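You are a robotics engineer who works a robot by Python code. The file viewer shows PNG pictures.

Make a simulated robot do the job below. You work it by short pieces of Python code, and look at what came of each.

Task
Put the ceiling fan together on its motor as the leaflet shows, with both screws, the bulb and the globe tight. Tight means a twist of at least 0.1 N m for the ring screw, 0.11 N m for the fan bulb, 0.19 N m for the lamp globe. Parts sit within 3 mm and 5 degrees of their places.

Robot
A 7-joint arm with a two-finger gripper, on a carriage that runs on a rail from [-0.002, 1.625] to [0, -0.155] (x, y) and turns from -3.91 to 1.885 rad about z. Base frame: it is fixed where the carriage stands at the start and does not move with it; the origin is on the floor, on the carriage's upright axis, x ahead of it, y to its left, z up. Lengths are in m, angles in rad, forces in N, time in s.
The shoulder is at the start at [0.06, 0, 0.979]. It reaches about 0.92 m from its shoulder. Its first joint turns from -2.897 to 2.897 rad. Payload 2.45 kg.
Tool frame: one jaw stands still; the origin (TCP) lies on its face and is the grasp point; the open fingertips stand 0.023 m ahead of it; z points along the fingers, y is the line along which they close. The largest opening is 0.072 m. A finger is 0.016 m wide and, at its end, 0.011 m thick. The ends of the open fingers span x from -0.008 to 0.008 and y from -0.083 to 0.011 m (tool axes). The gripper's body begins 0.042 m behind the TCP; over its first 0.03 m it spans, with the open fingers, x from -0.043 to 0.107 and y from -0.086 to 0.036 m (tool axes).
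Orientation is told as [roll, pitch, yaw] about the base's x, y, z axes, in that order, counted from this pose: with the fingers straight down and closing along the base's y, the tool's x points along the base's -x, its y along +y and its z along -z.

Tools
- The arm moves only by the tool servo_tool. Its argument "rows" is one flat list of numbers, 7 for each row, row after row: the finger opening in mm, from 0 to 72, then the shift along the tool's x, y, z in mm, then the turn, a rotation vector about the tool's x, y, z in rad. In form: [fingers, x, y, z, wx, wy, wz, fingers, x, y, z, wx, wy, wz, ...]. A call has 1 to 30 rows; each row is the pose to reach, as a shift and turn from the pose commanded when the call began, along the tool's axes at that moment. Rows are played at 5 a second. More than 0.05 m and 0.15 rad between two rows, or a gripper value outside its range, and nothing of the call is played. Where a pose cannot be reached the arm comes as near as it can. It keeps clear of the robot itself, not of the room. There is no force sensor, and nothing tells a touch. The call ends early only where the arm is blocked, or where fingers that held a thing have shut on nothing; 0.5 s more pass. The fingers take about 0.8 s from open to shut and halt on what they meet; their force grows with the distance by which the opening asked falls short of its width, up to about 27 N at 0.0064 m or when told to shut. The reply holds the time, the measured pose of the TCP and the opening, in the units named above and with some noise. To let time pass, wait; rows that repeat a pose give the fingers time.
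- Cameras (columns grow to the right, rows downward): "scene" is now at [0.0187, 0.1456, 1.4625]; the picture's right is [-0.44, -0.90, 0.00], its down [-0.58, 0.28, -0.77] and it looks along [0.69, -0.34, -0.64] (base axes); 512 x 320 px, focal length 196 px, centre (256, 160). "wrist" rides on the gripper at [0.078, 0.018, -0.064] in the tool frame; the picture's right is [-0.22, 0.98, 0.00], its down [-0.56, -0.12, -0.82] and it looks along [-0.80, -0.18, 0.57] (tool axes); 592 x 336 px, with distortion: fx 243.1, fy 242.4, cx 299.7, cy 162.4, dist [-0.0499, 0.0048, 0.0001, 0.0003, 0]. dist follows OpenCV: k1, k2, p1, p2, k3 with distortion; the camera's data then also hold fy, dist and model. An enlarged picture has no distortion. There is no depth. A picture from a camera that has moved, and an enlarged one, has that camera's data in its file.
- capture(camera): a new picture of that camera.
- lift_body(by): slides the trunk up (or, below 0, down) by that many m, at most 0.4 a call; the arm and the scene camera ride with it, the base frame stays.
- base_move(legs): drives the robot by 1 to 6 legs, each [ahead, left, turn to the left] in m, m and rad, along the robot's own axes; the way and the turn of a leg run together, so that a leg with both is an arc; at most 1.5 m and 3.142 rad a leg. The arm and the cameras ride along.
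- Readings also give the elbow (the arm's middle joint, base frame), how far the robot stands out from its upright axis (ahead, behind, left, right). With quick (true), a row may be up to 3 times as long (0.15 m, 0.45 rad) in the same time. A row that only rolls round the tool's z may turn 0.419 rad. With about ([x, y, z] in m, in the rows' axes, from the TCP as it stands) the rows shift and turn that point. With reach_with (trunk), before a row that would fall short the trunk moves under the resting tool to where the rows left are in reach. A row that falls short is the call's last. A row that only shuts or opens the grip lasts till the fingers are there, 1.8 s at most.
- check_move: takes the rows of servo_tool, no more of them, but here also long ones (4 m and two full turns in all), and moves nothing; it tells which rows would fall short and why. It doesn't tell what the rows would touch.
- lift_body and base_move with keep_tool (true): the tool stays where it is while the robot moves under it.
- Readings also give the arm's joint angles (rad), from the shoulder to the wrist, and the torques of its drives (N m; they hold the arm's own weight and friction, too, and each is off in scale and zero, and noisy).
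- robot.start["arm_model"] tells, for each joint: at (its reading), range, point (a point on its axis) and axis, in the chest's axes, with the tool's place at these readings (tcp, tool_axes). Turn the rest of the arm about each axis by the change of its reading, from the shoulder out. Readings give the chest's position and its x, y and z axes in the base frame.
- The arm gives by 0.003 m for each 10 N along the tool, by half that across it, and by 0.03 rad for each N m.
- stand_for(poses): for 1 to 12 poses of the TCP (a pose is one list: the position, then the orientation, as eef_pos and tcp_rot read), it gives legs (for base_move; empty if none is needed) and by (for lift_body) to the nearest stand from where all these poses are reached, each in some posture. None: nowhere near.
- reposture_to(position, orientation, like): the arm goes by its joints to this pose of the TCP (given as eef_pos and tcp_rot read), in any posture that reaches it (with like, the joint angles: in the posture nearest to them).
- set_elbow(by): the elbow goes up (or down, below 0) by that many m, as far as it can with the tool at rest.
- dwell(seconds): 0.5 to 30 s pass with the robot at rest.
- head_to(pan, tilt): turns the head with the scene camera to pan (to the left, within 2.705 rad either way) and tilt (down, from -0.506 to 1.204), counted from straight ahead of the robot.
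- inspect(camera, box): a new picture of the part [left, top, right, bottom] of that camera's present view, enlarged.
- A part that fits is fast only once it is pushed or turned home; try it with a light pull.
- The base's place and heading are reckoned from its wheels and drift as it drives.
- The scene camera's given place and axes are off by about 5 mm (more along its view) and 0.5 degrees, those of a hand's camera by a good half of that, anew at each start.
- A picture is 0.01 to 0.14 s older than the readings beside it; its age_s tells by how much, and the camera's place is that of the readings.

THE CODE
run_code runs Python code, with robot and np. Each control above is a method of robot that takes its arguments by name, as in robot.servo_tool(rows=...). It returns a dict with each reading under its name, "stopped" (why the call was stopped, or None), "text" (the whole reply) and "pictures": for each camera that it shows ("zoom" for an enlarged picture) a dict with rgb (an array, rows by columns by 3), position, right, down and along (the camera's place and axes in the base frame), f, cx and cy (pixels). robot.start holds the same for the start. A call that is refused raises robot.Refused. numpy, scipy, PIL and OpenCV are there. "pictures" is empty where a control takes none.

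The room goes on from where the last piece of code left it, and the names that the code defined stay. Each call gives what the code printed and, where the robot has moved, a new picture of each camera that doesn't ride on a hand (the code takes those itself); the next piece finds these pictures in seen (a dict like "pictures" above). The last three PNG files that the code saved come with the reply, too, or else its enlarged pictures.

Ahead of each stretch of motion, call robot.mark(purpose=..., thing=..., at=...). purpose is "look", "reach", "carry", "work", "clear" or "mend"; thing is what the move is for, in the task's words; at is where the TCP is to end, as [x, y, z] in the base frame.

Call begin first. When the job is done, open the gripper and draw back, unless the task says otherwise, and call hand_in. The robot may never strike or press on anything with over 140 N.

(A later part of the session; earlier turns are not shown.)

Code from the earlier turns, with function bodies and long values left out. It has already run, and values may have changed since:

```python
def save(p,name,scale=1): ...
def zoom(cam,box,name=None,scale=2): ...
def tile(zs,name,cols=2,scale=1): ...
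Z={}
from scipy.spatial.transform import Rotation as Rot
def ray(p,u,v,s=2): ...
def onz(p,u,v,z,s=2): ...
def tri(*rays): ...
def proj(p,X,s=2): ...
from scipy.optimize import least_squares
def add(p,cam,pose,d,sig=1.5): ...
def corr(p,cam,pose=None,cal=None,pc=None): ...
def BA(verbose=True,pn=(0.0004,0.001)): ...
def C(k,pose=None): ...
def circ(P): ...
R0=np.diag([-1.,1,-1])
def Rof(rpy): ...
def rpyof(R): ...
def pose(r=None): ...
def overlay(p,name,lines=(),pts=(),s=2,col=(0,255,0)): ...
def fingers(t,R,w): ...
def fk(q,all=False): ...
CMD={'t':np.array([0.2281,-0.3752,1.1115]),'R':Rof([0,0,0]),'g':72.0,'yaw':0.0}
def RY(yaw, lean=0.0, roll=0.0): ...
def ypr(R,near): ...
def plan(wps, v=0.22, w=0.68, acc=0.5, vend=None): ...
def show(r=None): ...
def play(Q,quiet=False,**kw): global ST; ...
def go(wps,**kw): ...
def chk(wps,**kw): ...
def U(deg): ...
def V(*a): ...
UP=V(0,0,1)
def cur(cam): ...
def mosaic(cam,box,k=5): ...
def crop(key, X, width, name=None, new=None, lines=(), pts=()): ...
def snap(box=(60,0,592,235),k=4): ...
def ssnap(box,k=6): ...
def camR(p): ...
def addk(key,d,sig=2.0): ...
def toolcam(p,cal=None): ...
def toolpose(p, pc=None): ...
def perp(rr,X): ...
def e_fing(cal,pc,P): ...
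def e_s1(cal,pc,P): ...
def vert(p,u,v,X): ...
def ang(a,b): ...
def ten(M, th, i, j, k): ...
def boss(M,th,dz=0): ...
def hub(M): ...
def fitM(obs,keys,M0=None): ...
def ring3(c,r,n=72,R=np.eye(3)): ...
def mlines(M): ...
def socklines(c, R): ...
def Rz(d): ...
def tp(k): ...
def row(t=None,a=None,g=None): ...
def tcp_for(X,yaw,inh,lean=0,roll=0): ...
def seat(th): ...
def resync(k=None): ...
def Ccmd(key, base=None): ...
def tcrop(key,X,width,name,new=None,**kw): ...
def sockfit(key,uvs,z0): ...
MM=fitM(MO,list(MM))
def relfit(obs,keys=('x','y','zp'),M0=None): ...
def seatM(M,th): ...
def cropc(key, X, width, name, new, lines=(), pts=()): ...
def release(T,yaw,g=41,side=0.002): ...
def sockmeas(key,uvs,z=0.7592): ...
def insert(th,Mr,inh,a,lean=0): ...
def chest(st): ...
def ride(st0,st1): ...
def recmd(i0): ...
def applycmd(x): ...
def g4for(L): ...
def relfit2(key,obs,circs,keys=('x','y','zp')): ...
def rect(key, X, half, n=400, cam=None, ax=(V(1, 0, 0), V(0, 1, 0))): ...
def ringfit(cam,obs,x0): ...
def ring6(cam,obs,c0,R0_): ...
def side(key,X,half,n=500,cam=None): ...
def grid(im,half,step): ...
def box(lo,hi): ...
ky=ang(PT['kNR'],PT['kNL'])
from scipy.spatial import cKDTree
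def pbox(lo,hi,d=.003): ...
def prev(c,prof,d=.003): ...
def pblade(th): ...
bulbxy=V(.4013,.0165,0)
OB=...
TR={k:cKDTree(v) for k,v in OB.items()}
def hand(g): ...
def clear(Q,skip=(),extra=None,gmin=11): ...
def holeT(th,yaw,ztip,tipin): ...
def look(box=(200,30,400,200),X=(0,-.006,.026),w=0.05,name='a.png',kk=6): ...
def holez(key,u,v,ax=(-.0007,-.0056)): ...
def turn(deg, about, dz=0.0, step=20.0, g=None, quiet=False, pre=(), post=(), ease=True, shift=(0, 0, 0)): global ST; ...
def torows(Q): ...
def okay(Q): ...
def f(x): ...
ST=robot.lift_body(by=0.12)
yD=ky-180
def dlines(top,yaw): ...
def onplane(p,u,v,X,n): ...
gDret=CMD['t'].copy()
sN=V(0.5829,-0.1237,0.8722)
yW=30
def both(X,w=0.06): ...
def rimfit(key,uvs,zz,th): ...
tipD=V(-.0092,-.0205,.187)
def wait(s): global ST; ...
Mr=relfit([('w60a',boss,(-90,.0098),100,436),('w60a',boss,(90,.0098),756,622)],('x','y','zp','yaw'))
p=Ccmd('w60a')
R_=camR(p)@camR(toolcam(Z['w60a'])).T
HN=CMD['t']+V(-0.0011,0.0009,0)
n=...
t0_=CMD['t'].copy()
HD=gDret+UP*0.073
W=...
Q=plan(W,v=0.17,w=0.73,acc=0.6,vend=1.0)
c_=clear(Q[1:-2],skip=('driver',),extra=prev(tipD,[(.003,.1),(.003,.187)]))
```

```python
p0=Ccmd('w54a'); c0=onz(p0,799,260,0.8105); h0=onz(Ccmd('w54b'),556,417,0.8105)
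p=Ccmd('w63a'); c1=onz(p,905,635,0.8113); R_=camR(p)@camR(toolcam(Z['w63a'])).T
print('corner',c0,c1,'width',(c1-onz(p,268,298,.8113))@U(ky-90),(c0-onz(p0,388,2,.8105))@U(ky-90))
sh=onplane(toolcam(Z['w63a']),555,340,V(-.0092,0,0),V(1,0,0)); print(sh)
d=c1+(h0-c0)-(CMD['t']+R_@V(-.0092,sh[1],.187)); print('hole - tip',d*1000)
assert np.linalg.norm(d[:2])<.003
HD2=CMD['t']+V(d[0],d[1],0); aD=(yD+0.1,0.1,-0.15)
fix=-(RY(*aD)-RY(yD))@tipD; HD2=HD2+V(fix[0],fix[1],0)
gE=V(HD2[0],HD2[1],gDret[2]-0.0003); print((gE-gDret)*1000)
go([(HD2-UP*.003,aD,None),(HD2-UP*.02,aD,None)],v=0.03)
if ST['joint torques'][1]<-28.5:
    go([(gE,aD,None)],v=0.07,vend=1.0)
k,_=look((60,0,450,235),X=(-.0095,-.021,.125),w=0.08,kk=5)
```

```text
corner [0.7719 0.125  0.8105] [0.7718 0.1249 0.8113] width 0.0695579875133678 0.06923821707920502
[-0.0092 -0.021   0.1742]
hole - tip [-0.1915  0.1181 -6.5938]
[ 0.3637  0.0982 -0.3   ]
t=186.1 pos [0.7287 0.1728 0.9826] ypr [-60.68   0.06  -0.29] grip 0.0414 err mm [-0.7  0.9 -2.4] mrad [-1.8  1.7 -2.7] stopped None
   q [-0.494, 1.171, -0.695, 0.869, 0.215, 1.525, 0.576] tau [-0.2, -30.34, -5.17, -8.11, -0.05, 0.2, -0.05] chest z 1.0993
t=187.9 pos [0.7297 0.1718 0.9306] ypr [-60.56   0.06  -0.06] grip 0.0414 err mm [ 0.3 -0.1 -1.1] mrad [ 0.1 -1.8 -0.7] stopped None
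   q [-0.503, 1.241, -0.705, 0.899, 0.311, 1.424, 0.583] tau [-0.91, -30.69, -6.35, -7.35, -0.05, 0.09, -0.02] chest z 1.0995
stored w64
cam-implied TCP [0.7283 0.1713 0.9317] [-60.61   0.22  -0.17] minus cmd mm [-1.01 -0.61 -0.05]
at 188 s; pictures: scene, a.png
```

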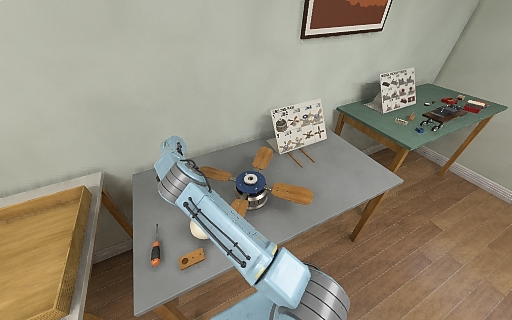

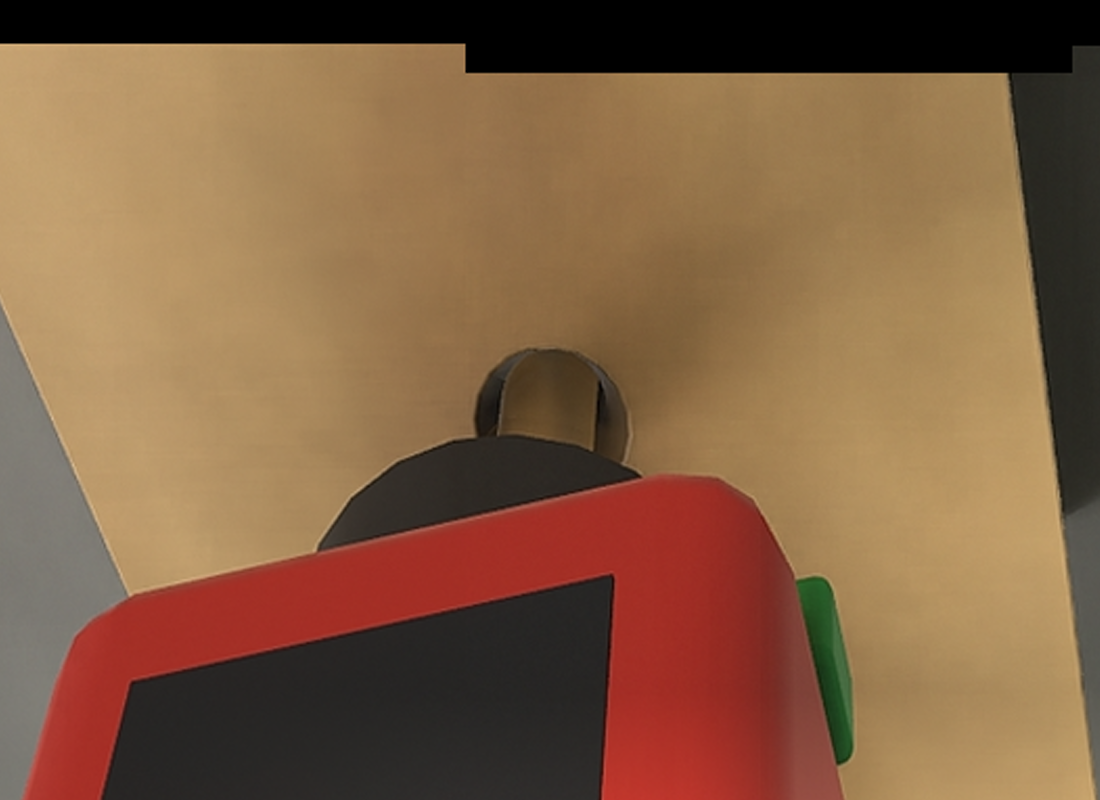

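```python
def revlines(c,prof): return [ring3(V(c[0],c[1],z),r) for r,z in prof]
crop('w46',V(.4013,.0165,.787),0.14,'a.png','w46b',lines=revlines(bulbxy,[(.0125,.745),(.0125,.7605),(.0227,.799)]))
t,R=toolpose(Z['w1']); crop('s1',t+UP*.055+V(.02,0,0),0.17,'b.png','s1h',lines=[np.array(l)@R.T+t for l in box((-.021,-.084,-.072),(.021,.034,-.042))])
t,R=toolpose(Z['w5']); crop('s2',t+UP*.055+V(.02,0,0),0.2,'c.png','s2h',lines=[np.array(l)@R.T+t for l in box((-.021,-.084,-.072),(.021,.034,-.042))])
pc=toolcam(Z['w_f']); print([onz(pc,u,v,-.042) for u,v in[(200,612),(600,578),(1100,536)]])
```

```text
[array([ 0.0181, -0.0615, -0.042 ]), array([ 0.0184, -0.0229, -0.042 ]), array([ 0.0185,  0.0161, -0.042 ])]
at 188 s; pictures: a.png, b.png, c.png
```

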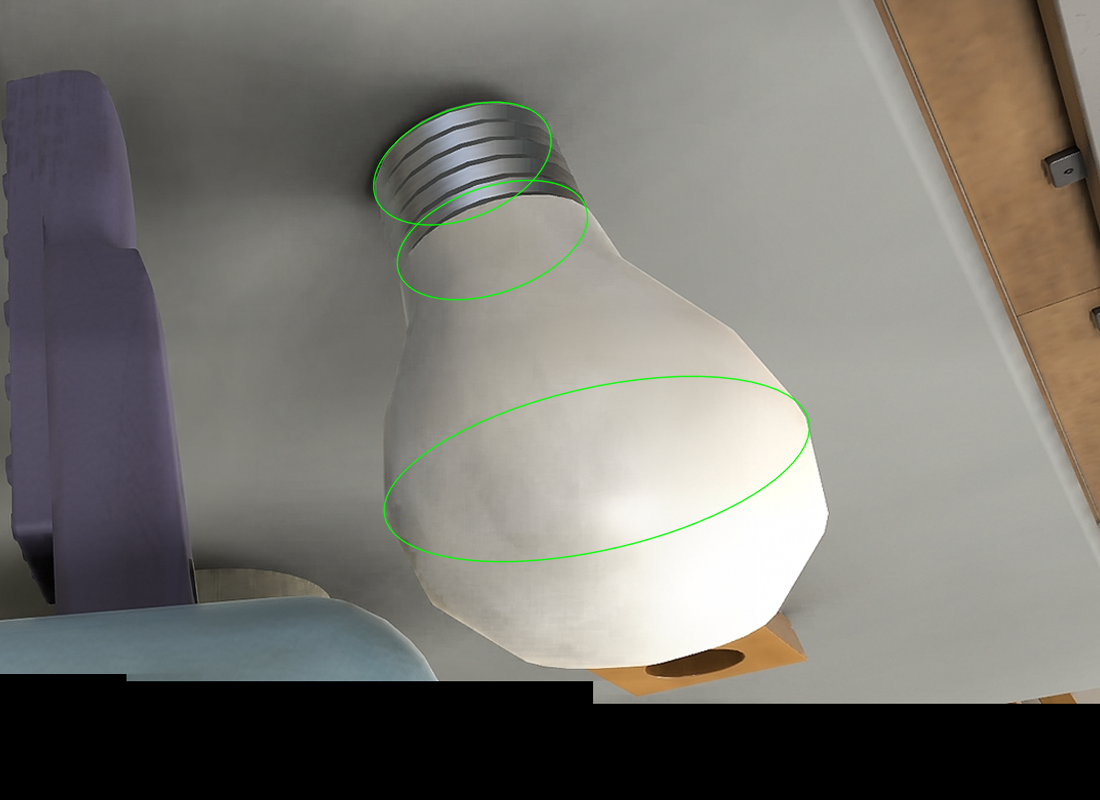

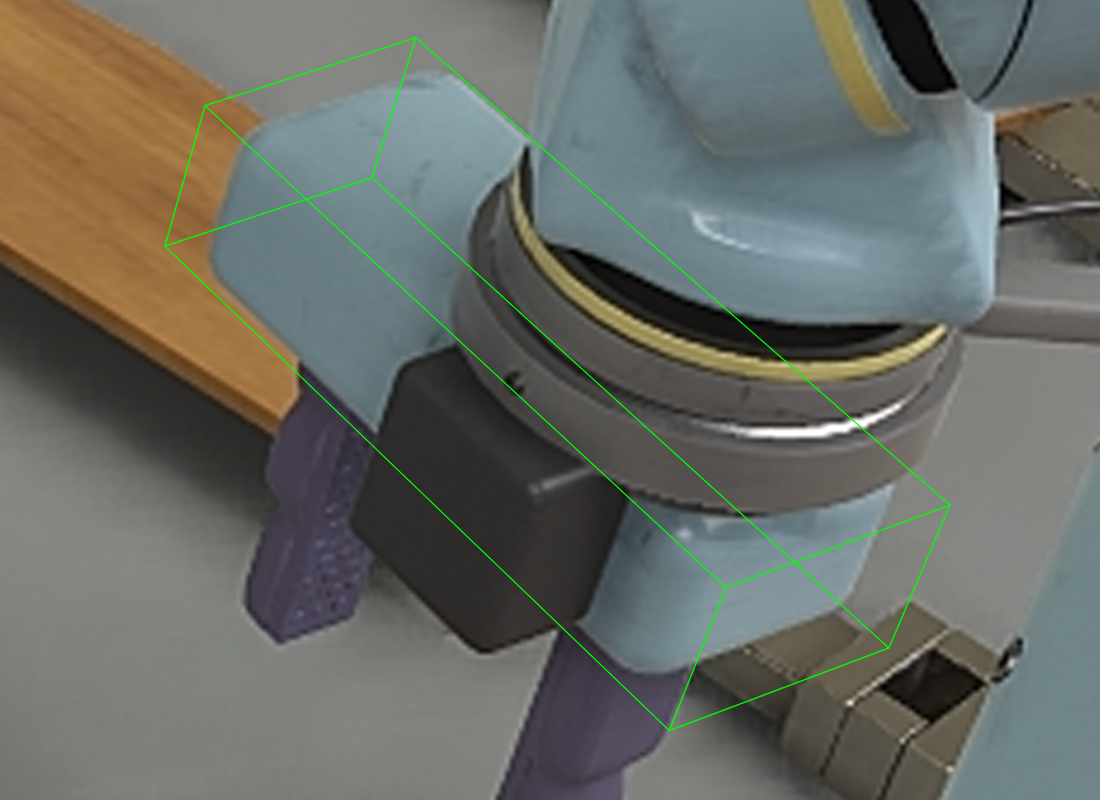

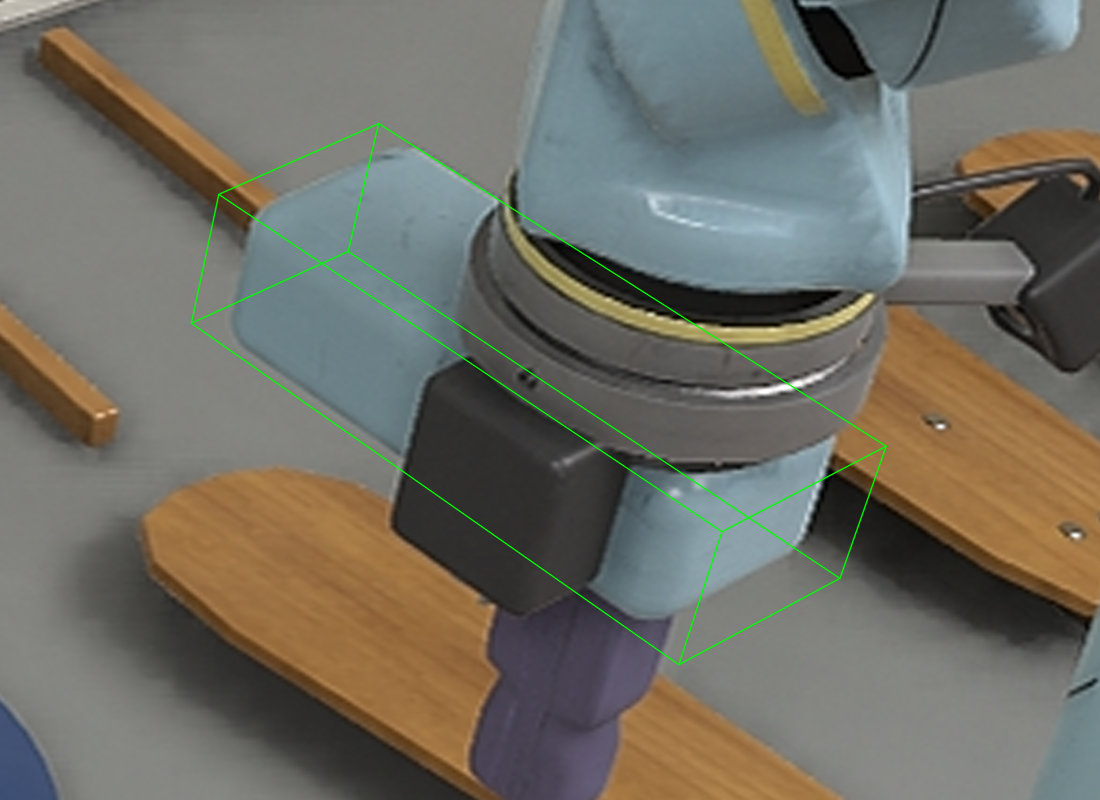

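```python
c=C('w46b')
for uv in[(622,257),(730,325),(805,412),(829,514),(778,615)]:
    X,e=vert(c,*uv,bulbxy); print('z',X[2].round(4),'r',e[0]*2)
def pblade(th):
    out=[]
    for s in np.arange(.07,.311,.002):
        hw=np.interp(s,[.07,.114,.115,.14,.26,.29,.305,.311],[.011,.011,.03,.0385,.045,.04,.028,.008])*.984
        for y in np.linspace(-hw,hw,int(2*hw/.003)+2):
            for dz in(0,-.003,-.006): out.append(V(MM['x'],MM['y'],.8565+y*.18+dz)+U(th+MM['yaw'])*s+U(th+90+MM['yaw'])*y)
    return np.array(out)
for n,th in dict(NL=135,FL=45,FR=-45,NR=-135).items(): OB[n]=pblade(th); TR[n]=cKDTree(OB[n])
HB=np.concatenate([pbox((-.021,-.084,-.075),(.021,.034,-.042),.003),pbox((-.043,-.018,-.082),(-.018,.018,-.042),.004),pbox((.065,-.002,-.095),(.107,.038,-.050),.004),pbox((.03,0,-.1),(.07,.025,-.07),.004),prev((0,0),[(.036,-.07),(.036,-.11),(.046,-.115),(.047,-.14),(.052,-.17),(.055,-.22)],.004)])
def gbulb(y,xo=.004,yo=.0232): return V(*bulbxy[:2],0.817)+U(y+90)*yo+U(y)*xo
for y in(-130,-135,-140,-145,-150,-155): print(y,clear([np.r_[gbulb(y)+UP*z,y,0,0,54] for z in(0,.02,.04,.06)],skip=('bulb',)))
yL=-143; gL=gbulb(yL); hL=gL+U(yL)*0.012+U(yL+90)*0.004+UP*0.10
t0_=CMD['t'].copy()
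robot.mark(purpose='clear',thing='screwdriver',at=(t0_+UP*.08).tolist())
play([row(t0_,aD,54),row(t0_+U(yD+90)*.003,aD,54)])
t0_=CMD['t'].copy()
W=[(t0_+UP*.035+U(yD+90)*.002,yD,54),(t0_+UP*.072+U(yD+90)*.002,yD-1,54),(t0_+V(-.06,-.03,.088),yD-14,54),(hL+V(.03,.015,.055),yL+6,54),(hL,yL,54)]
Q=plan(W,v=0.18,w=0.73,vend=0.7); print(clear(Q[5:]))
assert okay(Q)
robot.mark(purpose='reach',thing='fan bulb',at=gL.tolist())
play(Q)
k=snap((0,0,592,235)); tp(k); save(cur('wrist'),'a.png',2)
zoom('scene',[160,150,340,265],'b.png');
```

```text
z 0.7707 r 13.74
z 0.7858 r 20.46
z 0.7989 r 22.68
z 0.8101 r 20.26
z 0.8186 r 12.4
-130 {'NL': 5}
-135 {'NL': 7}
-140 {'NL': 7}
-145 {'NL': 7}
-150 {'NL': 5}
-155 {'NL': 3}
t=188.9 pos [0.7312 0.1726 0.9301] ypr [-60.56   0.06  -0.06] grip 0.0532 err mm [-0.8 -0.8 -1.6] mrad [ 0.1 -1.8 -0.7] stopped None
   q [-0.499, 1.248, -0.707, 0.88, 0.307, 1.436, 0.586] tau [-0.5, -28.6, -5.84, -6.98, -0.06, 0.17, -0.02] chest z 1.0995
{}
17 rows: every row is in reach
t=192.6 pos [ 0.4037 -0.0153  0.9156] ypr [-142.78    0.17    0.17] grip 0.0532 err mm [-1.2 -0.4 -1.4] mrad [-0.6 -4.2  3.8] stopped None
   q [-0.73, 0.906, -1.002, 2.402, 1.196, 0.855, 0.867] tau [-0.22, -15.47, -5.85, -2.06, 0.03, 0.14, -0.09] chest z 1.1
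stored w65
cam-implied TCP [ 0.4046 -0.0148  0.9153] [-142.91    0.1     0.06] minus cmd mm [-0.25  0.04 -1.66]
at 193 s; pictures: scene, a.png, b.png
```

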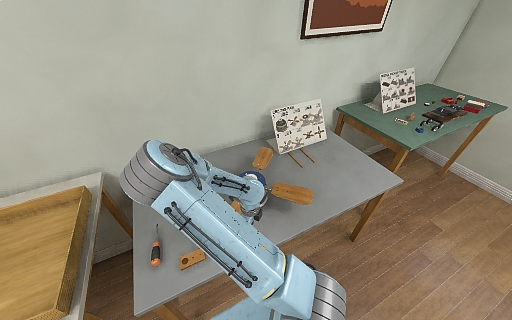

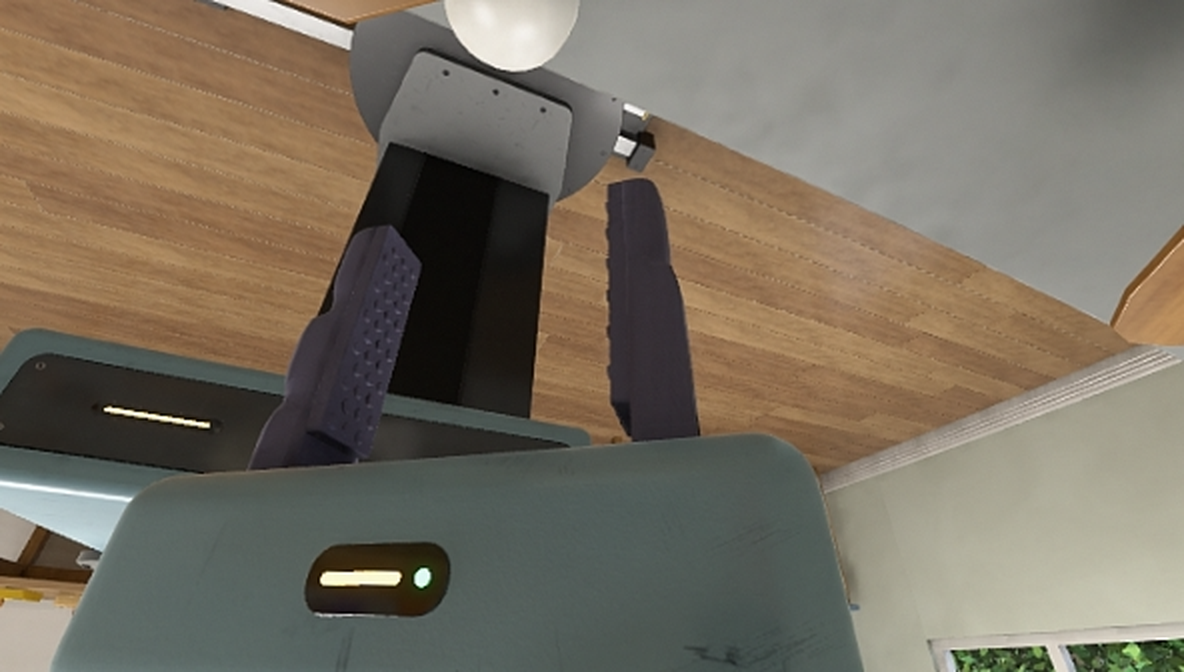

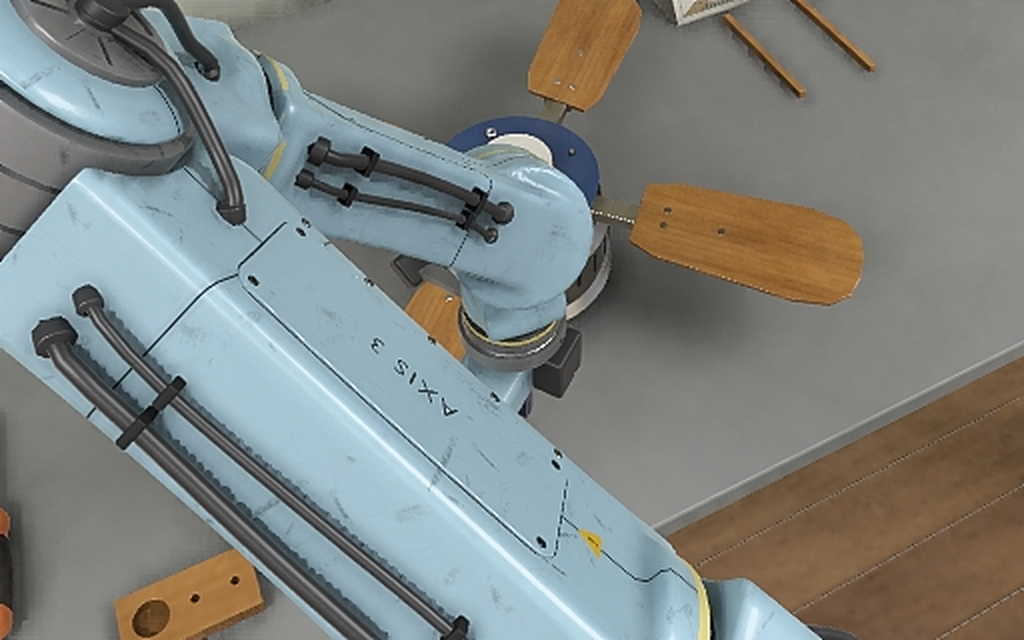

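```python
BP=[(.0137,.7707),(.0205,.7858),(.0227,.7989),(.0203,.8101),(.0124,.8186)]
def bedge(th,sg=1): return [V(MM['x'],MM['y'],.8565+sg*h*.177)+U(th+MM['yaw'])*s+U(th+90+MM['yaw'])*sg*h*.984 for s,h in zip([.115,.14,.26,.29,.305,.311],[.03,.0385,.045,.04,.028,.008])]
cropc(k,V(.40,.03,.83),0.16,'a.png',k+'a',lines=[np.array(l)+UP*.0014 for l in revlines(bulbxy,BP)+[bedge(135)]])
h2=gL+U(yL)*0.010+U(yL+90)*0.004+UP*0.042
go([(h2,yL,None)],v=0.1)
k=snap((60,0,450,235)); tp(k)
cropc(k,V(.40,.025,.825),0.16,'b.png',k+'a',lines=[np.array(l)+UP*.0014 for l in revlines(bulbxy,BP)+[bedge(135)]]);
```

```text
t=194.1 pos [ 0.4062 -0.0158  0.8563] ypr [-142.78    0.17    0.17] grip 0.0532 err mm [-0.3 -2.2 -2.7] mrad [-0.6 -4.2  3.8] stopped None
   q [-0.661, 1.051, -0.881, 2.377, 1.431, 0.857, 0.71] tau [-0.65, -17.74, -6.78, -0.64, -0.01, 0.2, -0.09] chest z 1.1
stored w66
cam-implied TCP [ 0.4064 -0.0147  0.857 ] [-142.82    0.08    0.14] minus cmd mm [-0.07 -1.06 -2.05]
at 194 s; pictures: scene, a.png, b.png
```

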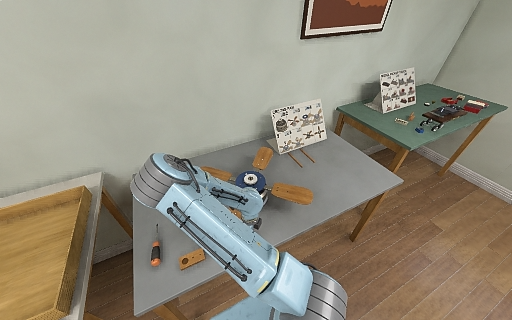

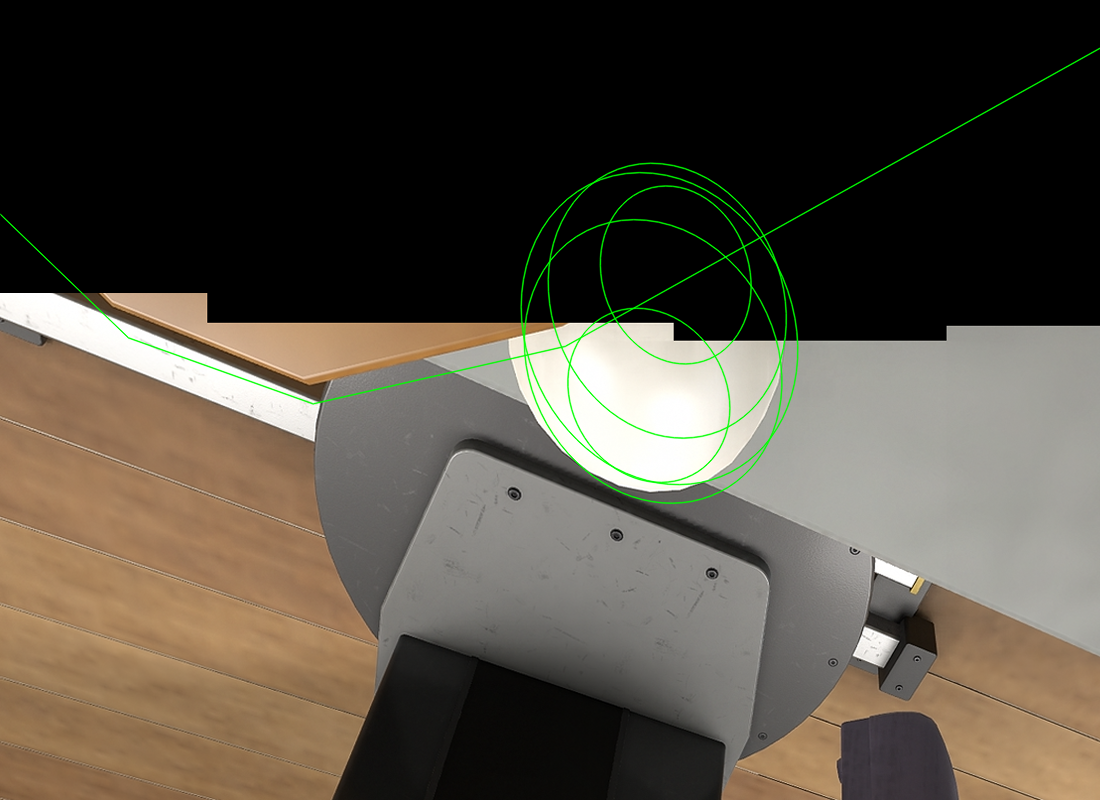

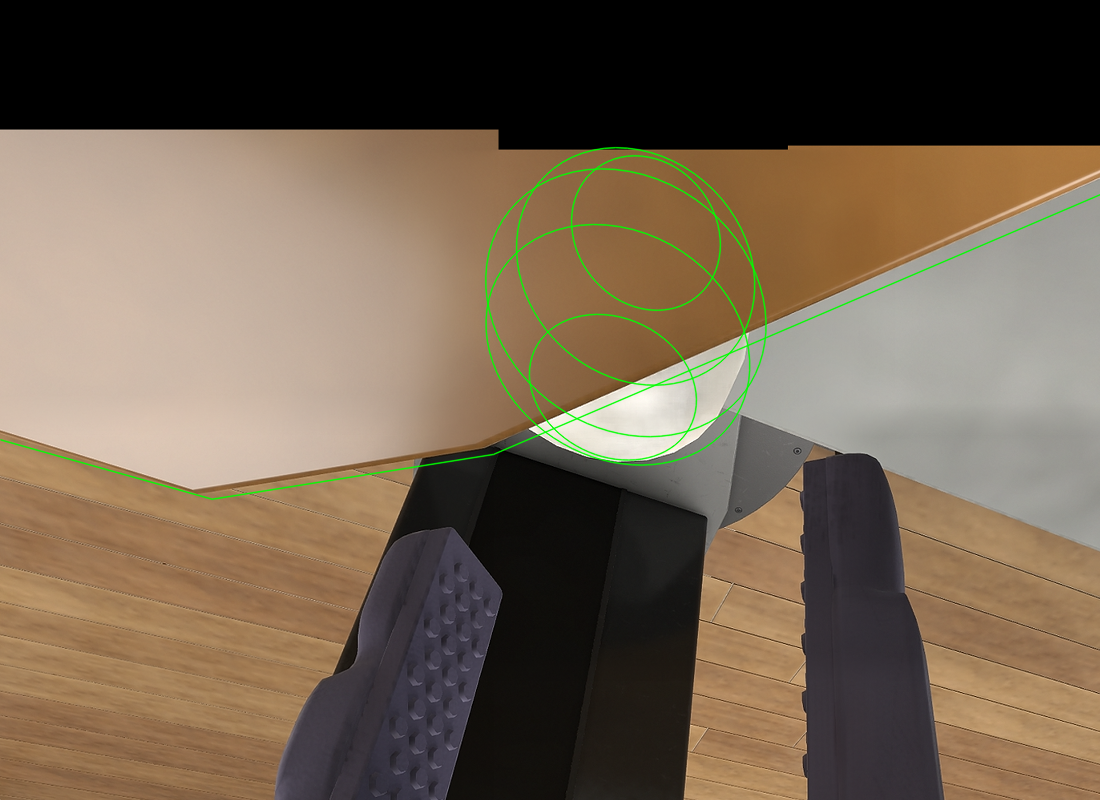

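```python
def sil(cam,u,v,c,prof,dz=0):
    # signed gap between a pixel's ray and a body of revolution
    o,d=ray(cam,u,v); pr=np.array(prof); zs=np.linspace(pr[0,1],pr[-1,1],300); P=o+np.outer((zs+dz-o[2])/d[2],d)
    return (np.linalg.norm(P[:,:2]-c[:2],axis=1)-np.interp(zs,pr[:,1],pr[:,0])).min()
c5,c6=Ccmd('w65a'),Ccmd('w66a')
for nm,cam,pts,dz in(('w65',c5,[(509,345),(520,398),(560,455),(600,480),(655,492),(715,478),(765,430),(783,370)],.0015),('w66',c6,[(530,431),(570,452),(615,461),(675,454),(722,412),(745,360)],.0023)):
    s=least_squares(lambda c:[sil(cam,u,v,c,BP,dz) for u,v in pts],bulbxy[:2],diff_step=1e-3); print(nm,s.x,(s.fun*1000).round(1))
print(tri(ray(c5,308,385),ray(c6,193,491)),onz(c6,486,447,.8665),bedge(135)[2:4])
```

```text
w65 [0.4017 0.019 ] [-0.   0.5  0.4 -0.2 -0.6 -0.2  0.9  0.1]
w66 [0.4015 0.0192] [ 0.1  0.  -0.3  0.2  0.  -0.1]
(array([0.4093, 0.0521, 0.8676]), [0.19, 0.19]) [0.4249 0.0281 0.8665] [array([0.4237, 0.0274, 0.8645]), array([0.4058, 0.052 , 0.8636])]
at 194 s; pictures: none, as the robot has not moved
```

```python
bc=V(0.4016,0.0191,0)
gL=V(*bc[:2],0.819)+U(yL+90)*0.0226+U(yL)*0.003
print(clear([np.r_[gL+V(0,-.0015,-.0023),yL,0,0,54]],skip=('bulb',)))
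robot.mark(purpose='reach',thing='fan bulb',at=gL.tolist())
go([(gL+UP*.012+U(yL+90)*.004+U(yL)*.002,yL,None),(gL+U(yL+90)*.0005,yL,None)],v=0.05,vend=1.0)
play([row(gL,yL,48),row(gL,yL,44),row(gL,yL,40.5),row(gL,yL,40.5)])
k=snap((60,0,450,235)); tp(k); save(cur('wrist'),'a.png',2); zoom('scene',[200,190,320,265],'b.png');
```

```text
{'NL': 6}
t=196.2 pos [ 0.4131 -0.003   0.8174] ypr [-142.78    0.17    0.17] grip 0.0532 err mm [-0.  -1.8 -1.6] mrad [-0.6 -4.2  3.8] stopped None
   q [-0.665, 1.148, -0.817, 2.328, 1.543, 0.867, 0.686] tau [-0.45, -18.4, -6.6, -0.18, 0.07, 0.15, -0.08] chest z 1.0999
t=197.5 pos [ 0.4119 -0.0019  0.8176] ypr [-142.78    0.17    0.17] grip 0.044 err mm [-0.9 -1.1 -1.4] mrad [-0.6 -4.2  3.8] stopped None
   q [-0.667, 1.148, -0.817, 2.332, 1.546, 0.869, 0.682] tau [-0.71, -18.65, -6.8, -0.11, -0.02, 0.03, -0.07] chest z 1.0999
stored w67
cam-implied TCP [ 0.411  -0.0004  0.8167] [-142.8     0.13    0.05] minus cmd mm [-1.79  0.33 -2.29]
at 198 s; pictures: scene, a.png, b.png
```

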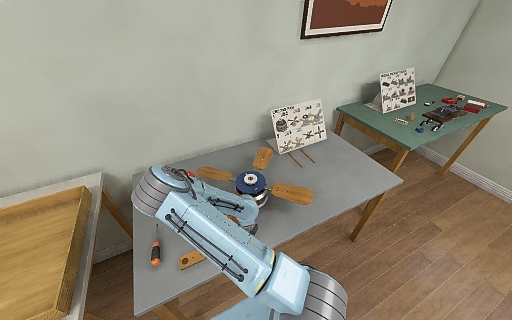

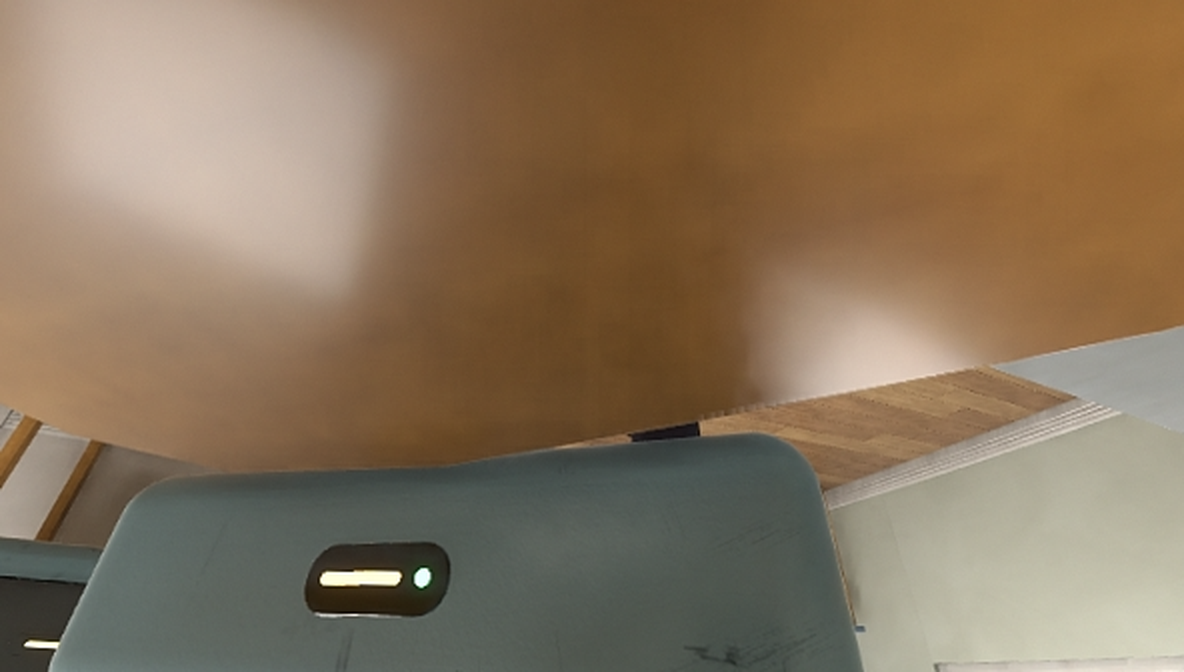

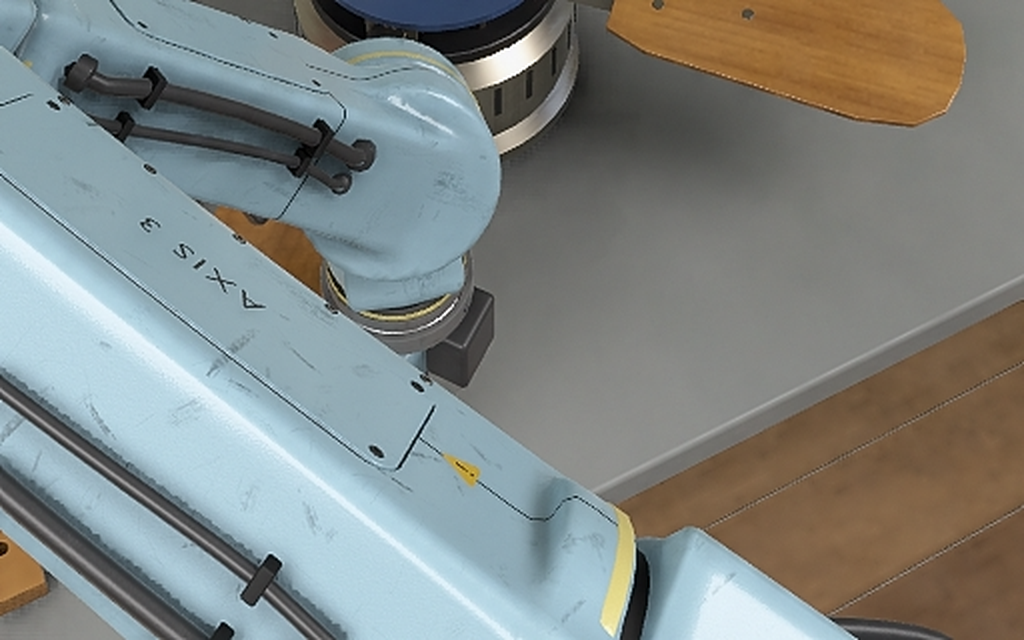

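```python
bin_=V(.003,-.022,0.0767); BULB=prev(bin_,[(0,-.005),(.0124,-.002),(.0227,.018),(.0137,.046),(.013,.0767)])
robot.mark(purpose='carry',thing='fan bulb',at=[0.62,-0.128,0.945])
W=[(gL+UP*.012+U(yL)*.004,yL,None),(gL+UP*.032+U(yL+40)*.025,yL+12,None),(V(.455,-.075,.856),20,None)]
Q=plan(W,v=0.12,w=0.74,acc=0.8,vend=0.3); c_=clear(Q[1:],skip=('bulb',),extra=BULB,gmin=44); print(c_)
assert okay(Q) and min(c_.values())>=5; play(Q)
k,_=look((60,0,450,235),X=(.003,-.022,.035),w=0.14,kk=4)
```

```text
{'NL': 12}
23 rows: every row is in reach
t=202.6 pos [ 0.4544 -0.0762  0.8545] ypr [20.    0.   -0.06] grip 0.044 err mm [-0.6 -1.2 -1.5] mrad [-0.9 -0.3 -0.1] stopped None
   q [-0.314, 0.941, -0.642, 2.203, 1.234, 0.595, -1.953] tau [-0.5, -18.7, -5.07, -2.62, 0.1, -0.14, -0.02] chest z 1.0989
stored w68
cam-implied TCP [ 0.4547 -0.0758  0.8545] [19.86 -0.1  -0.19] minus cmd mm [-0.34 -0.81 -1.51]
at 203 s; pictures: scene, a.png
```

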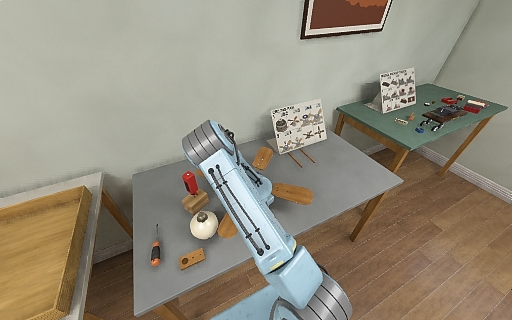

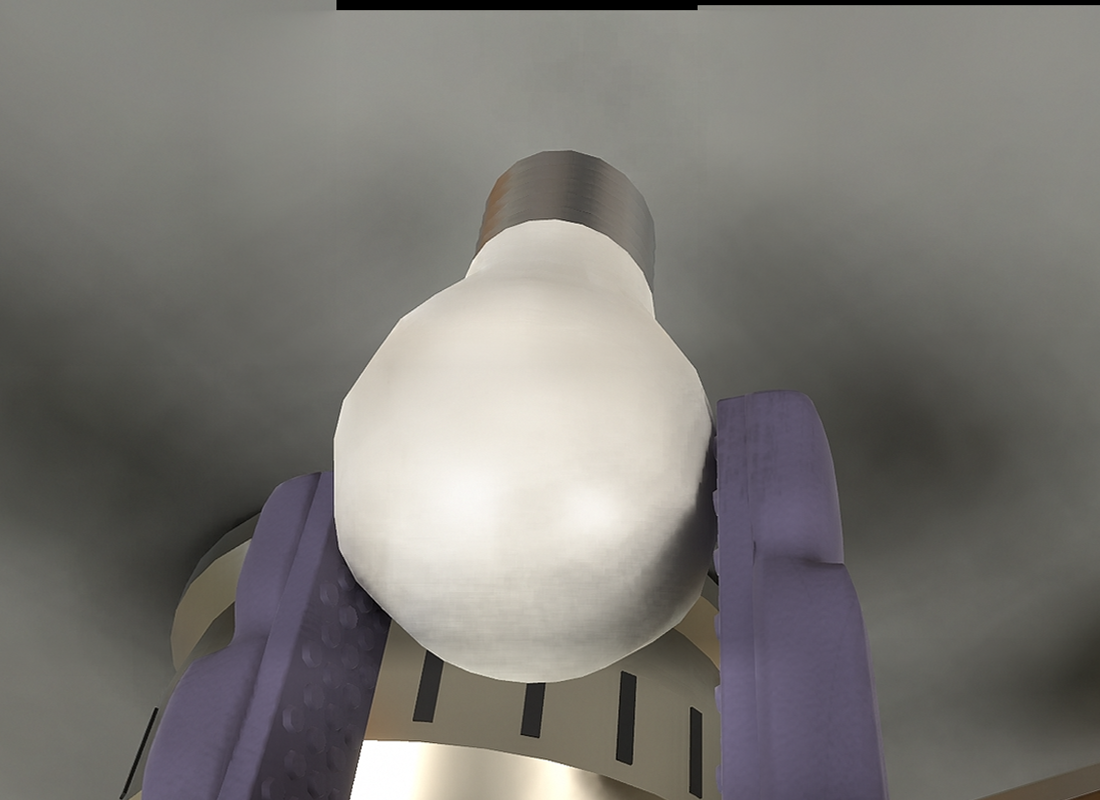

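```python
def sil2(cam,u,v,c,A,prof):
    o,d=ray(cam,u,v); o=A.T@(o-c); d=A.T@d; pr=np.array(prof); zs=np.unique(np.r_[np.linspace(pr[0,1],pr[-1,1],400),pr[:,1]]); P=o+np.outer((zs-o[2])/d[2],d)
    return (np.linalg.norm(P[:,:2],axis=1)-np.interp(zs,pr[:,1],pr[:,0])).min()
def oncirc(cam,u,v,c,A,r,z):
    o,d=ray(cam,u,v); o=A.T@(o-c); d=A.T@d; return np.linalg.norm((o+d*(z-o[2])/d[2])[:2])-r
S46=[(490,101),(425,120),(378,170),(535,112),(570,170),(385,225),(622,257),(407,328),(730,325),(805,412),(829,514),(778,615),(680,658),(560,668),(435,605),(386,510),(385,430)]
S68=[(555,150),(497,180),(600,160),(630,182),(654,230),(482,220),(464,278),(656,318),(400,320),(343,400),(333,480),(342,555),(420,645),(510,680),(590,670),(680,620),(698,372)]
cam46=C('w46b'); cam68=toolcam(Z['w68a'])
def bprof(x): return [(x[0],x[1]),(x[0],x[2])]+[(r,z-.7403) for r,z in BP]+[(.001,.0825)]
def f(x):
    pr=bprof(x); c0=V(x[3],x[4],.7403); A=Rot.from_rotvec([x[8],x[9],0]).as_matrix()@R0
    return np.r_[[sil2(cam46,u,v,c0,np.eye(3),pr) for u,v in S46],[oncirc(cam46,u,v,c0,np.eye(3),x[0],x[2]) for u,v in[(530,195),(450,220)]],[sil2(cam68,u,v,x[5:8],A,pr) for u,v in S68],[oncirc(cam68,u,v,x[5:8],A,x[0],x[2]) for u,v in[(550,219),(500,233),(605,235)]]]*1000
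s=least_squares(f,[.0128,.0042,.0227,.4013,.0165,.003,-.022,.0767,0.001,0.001],x_scale=[.001]*8+[.01]*2); print(s.x,np.degrees(s.x[8:]),s.fun.round(1))
bx=s.x; bin_=bx[5:8]; Ab=Rot.from_rotvec([bx[8],bx[9],0]).as_matrix()@R0; print('grip centre',bin_+Ab[:,2]*.0586)
```

```text
[ 0.0125  0.0072  0.0247  0.4006  0.014   0.004  -0.0218  0.0789 -0.021   0.0328] [-1.2014  1.8821] [ 0.2  0.3 -0.2 -0.1 -0.1 -0.3 -1.7 -1.6 -0.9 -0.4 -0.4 -0.1 -2.5 -1.  -0.4 -0.7 -1.3 -0.3 -0.6 -0.1 -0.1 -0.2 -0.2  0.   0.1 -0.9 -0.6 -0.4  0.2  0.3  0.1
  0.1 -0.2 -0.3  0.5  0.1  0.7  0.3  0.7]
grip centre [ 0.0021 -0.0231  0.0204]
at 203 s; pictures: none, as the robot has not moved
```

```python
P0=np.array([(r,z-.7403) for r,z in BP]+[(.001,.0815)])
def bprof(x): return [(x[0],x[1]),(x[0],x[2])]+[tuple(p) for p in P0+x[10:].reshape(-1,2)]
def f2(x): return np.r_[f(x),x[10:]/.003,(x[3:5]-bulbxy[:2])/.002,(x[7]-.0767)/.003]
s=least_squares(f2,[.0127,.0047,.0227,.4013,.0165,.003,-.022,.0767,0.001,0.001]+[1e-5]*12,x_scale=[.001]*8+[.01]*2+[.001]*12,loss='soft_l1',f_scale=.3); print(s.x,np.degrees(s.x[8:10]),s.fun.round(1))
bx=s.x; bin_=bx[5:8]; Ab=Rot.from_rotvec([bx[8],bx[9],0]).as_matrix()@R0; print('grip centre',bin_+Ab[:,2]*.0586)
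MM.update(x=.6405,y=-.1236)
yS=100; HS=hub(MM)+UP*0.0085-RY(yS)@bin_; print(HS)
W=[(V(.475,-.095,.945),38,None),(V(.55,-.115,.99),72,None),(HS+V(-.01,0,.018),yS-2,None),(HS,yS,None)]
Q=plan(W,v=0.14,w=0.73,acc=0.7,vend=1.0); c_=clear(Q[:-2],skip=('bulb',),extra=BULB,gmin=44); print(c_)
assert okay(Q) and min(c_.values())>=8
robot.mark(purpose='carry',thing='fan bulb',at=(HS-UP*.025).tolist())
play(Q)
k,_=look((0,0,592,235),X=(.003,-.022,.06),w=0.15,kk=5)
ks=ssnap([200,140,300,215]); crop(ks,hub(MM)+UP*.03,0.2,'b.png',ks+'a');
```

```text
[ 0.0126  0.0047  0.023   0.4011  0.0165  0.0031 -0.0223  0.0768  0.0041 -0.0114 -0.0006  0.0002 -0.0004  0.0005 -0.0002 -0.     -0.0003 -0.0002  0.0004
 -0.0012 -0.0002 -0.0009] [ 0.2353 -0.6551] [ 0.1  0.2 -0.1 -0.2 -0.1 -0.  -0.1  0.2  0.2 -0.   0.   0.1 -0.  -0.  -0.   0.1 -0.1 -0.  -0.2 -0.   0.  -0.1 -0.1  0.1  0.  -0.3 -0.1 -0.1 -0.1  0.  -0.1
  0.3  0.  -0.3  0.   0.2  0.2  0.1  0.2 -0.2  0.1 -0.1  0.2 -0.1 -0.  -0.1 -0.1  0.1 -0.4 -0.1 -0.3 -0.1  0.   0. ]
grip centre [ 0.0038 -0.0221  0.0182]
[ 0.618  -0.1244  0.9696]
{'NL': 40, 'motor': 19}
16 rows: every row is in reach
t=206.0 pos [ 0.6193 -0.1263  0.9681] ypr [100.1    0.06  -0.23] grip 0.044 err mm [ 1.3 -1.9 -1.5] mrad [-0.3 -4.1  1.7] stopped None
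   q [-0.098, 0.862, -0.518, 1.567, 0.258, 0.995, -2.627] tau [-0.53, -24.07, -4.57, -6.86, 0.18, -0.26, -0.02] chest z 1.0984
stored w69
cam-implied TCP [ 0.6197 -0.126   0.9686] [99.96  0.07 -0.03] minus cmd mm [ 1.75 -1.56 -0.99]
stored s15
at 206 s; pictures: scene, a.png, b.png
```

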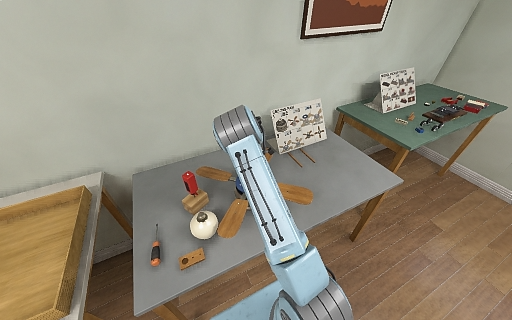

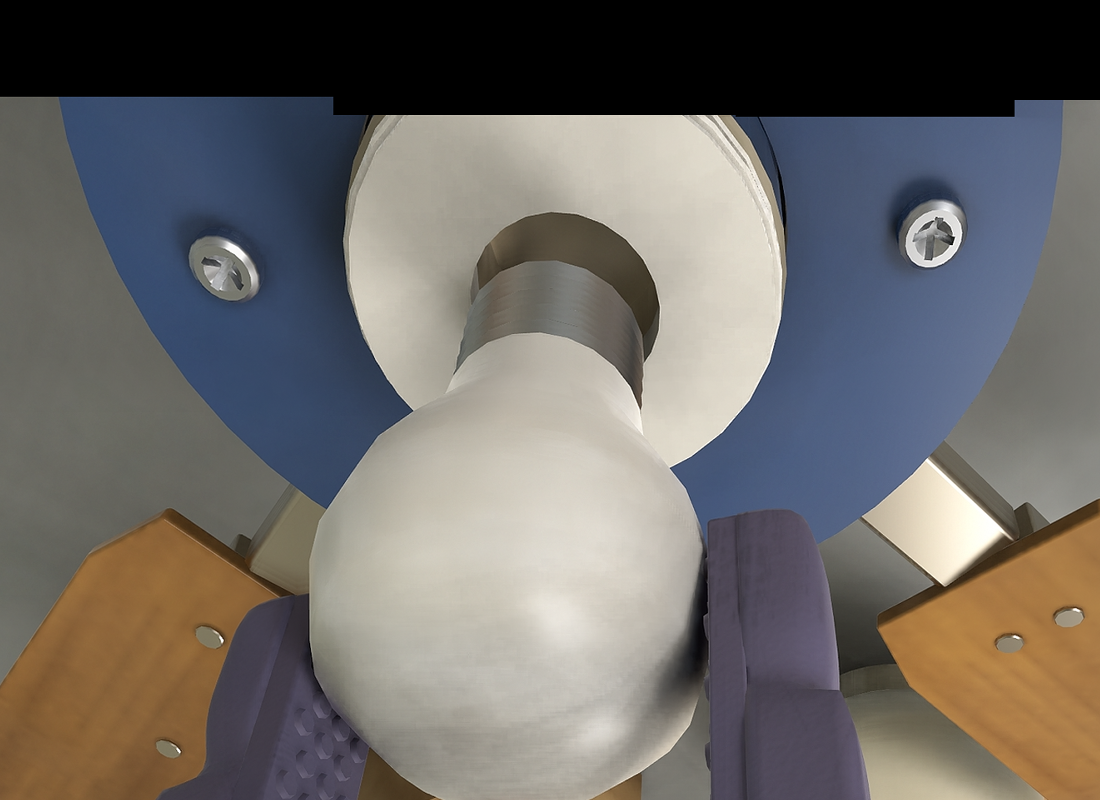

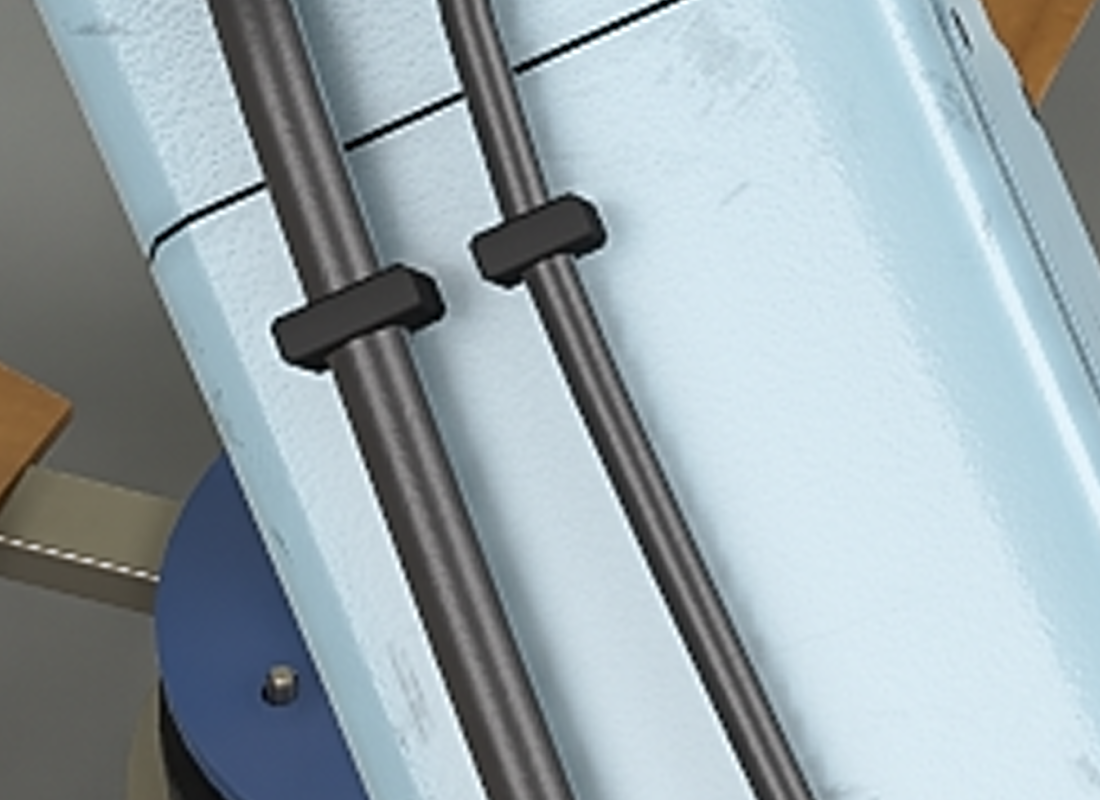

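```python
obs=[(boss,(0,.0082),222,273),(boss,(180,.0082),932,239)]
c=Ccmd('w69a')
for th in (0,180): print(th,proj(c,boss(MM,th,.0082)))
print('bulb',CMD['t']+CMD['R']@bin_)
k,im=look((120,0,480,220),bin_+V(0,0,.006),0.10,'a.png',kk=4); print(k)
save(cur('wrist'),'b.png',2)
```

```text
0 [[222.4448 262.1218]]
180 [[928.6007 225.7605]]
bulb [ 0.6405 -0.1236  0.8928]
stored w70
cam-implied TCP [ 0.6197 -0.126   0.9686] [99.96  0.07 -0.03] minus cmd mm [ 1.75 -1.56 -0.99]
w70
at 206 s; pictures: a.png, b.png
```

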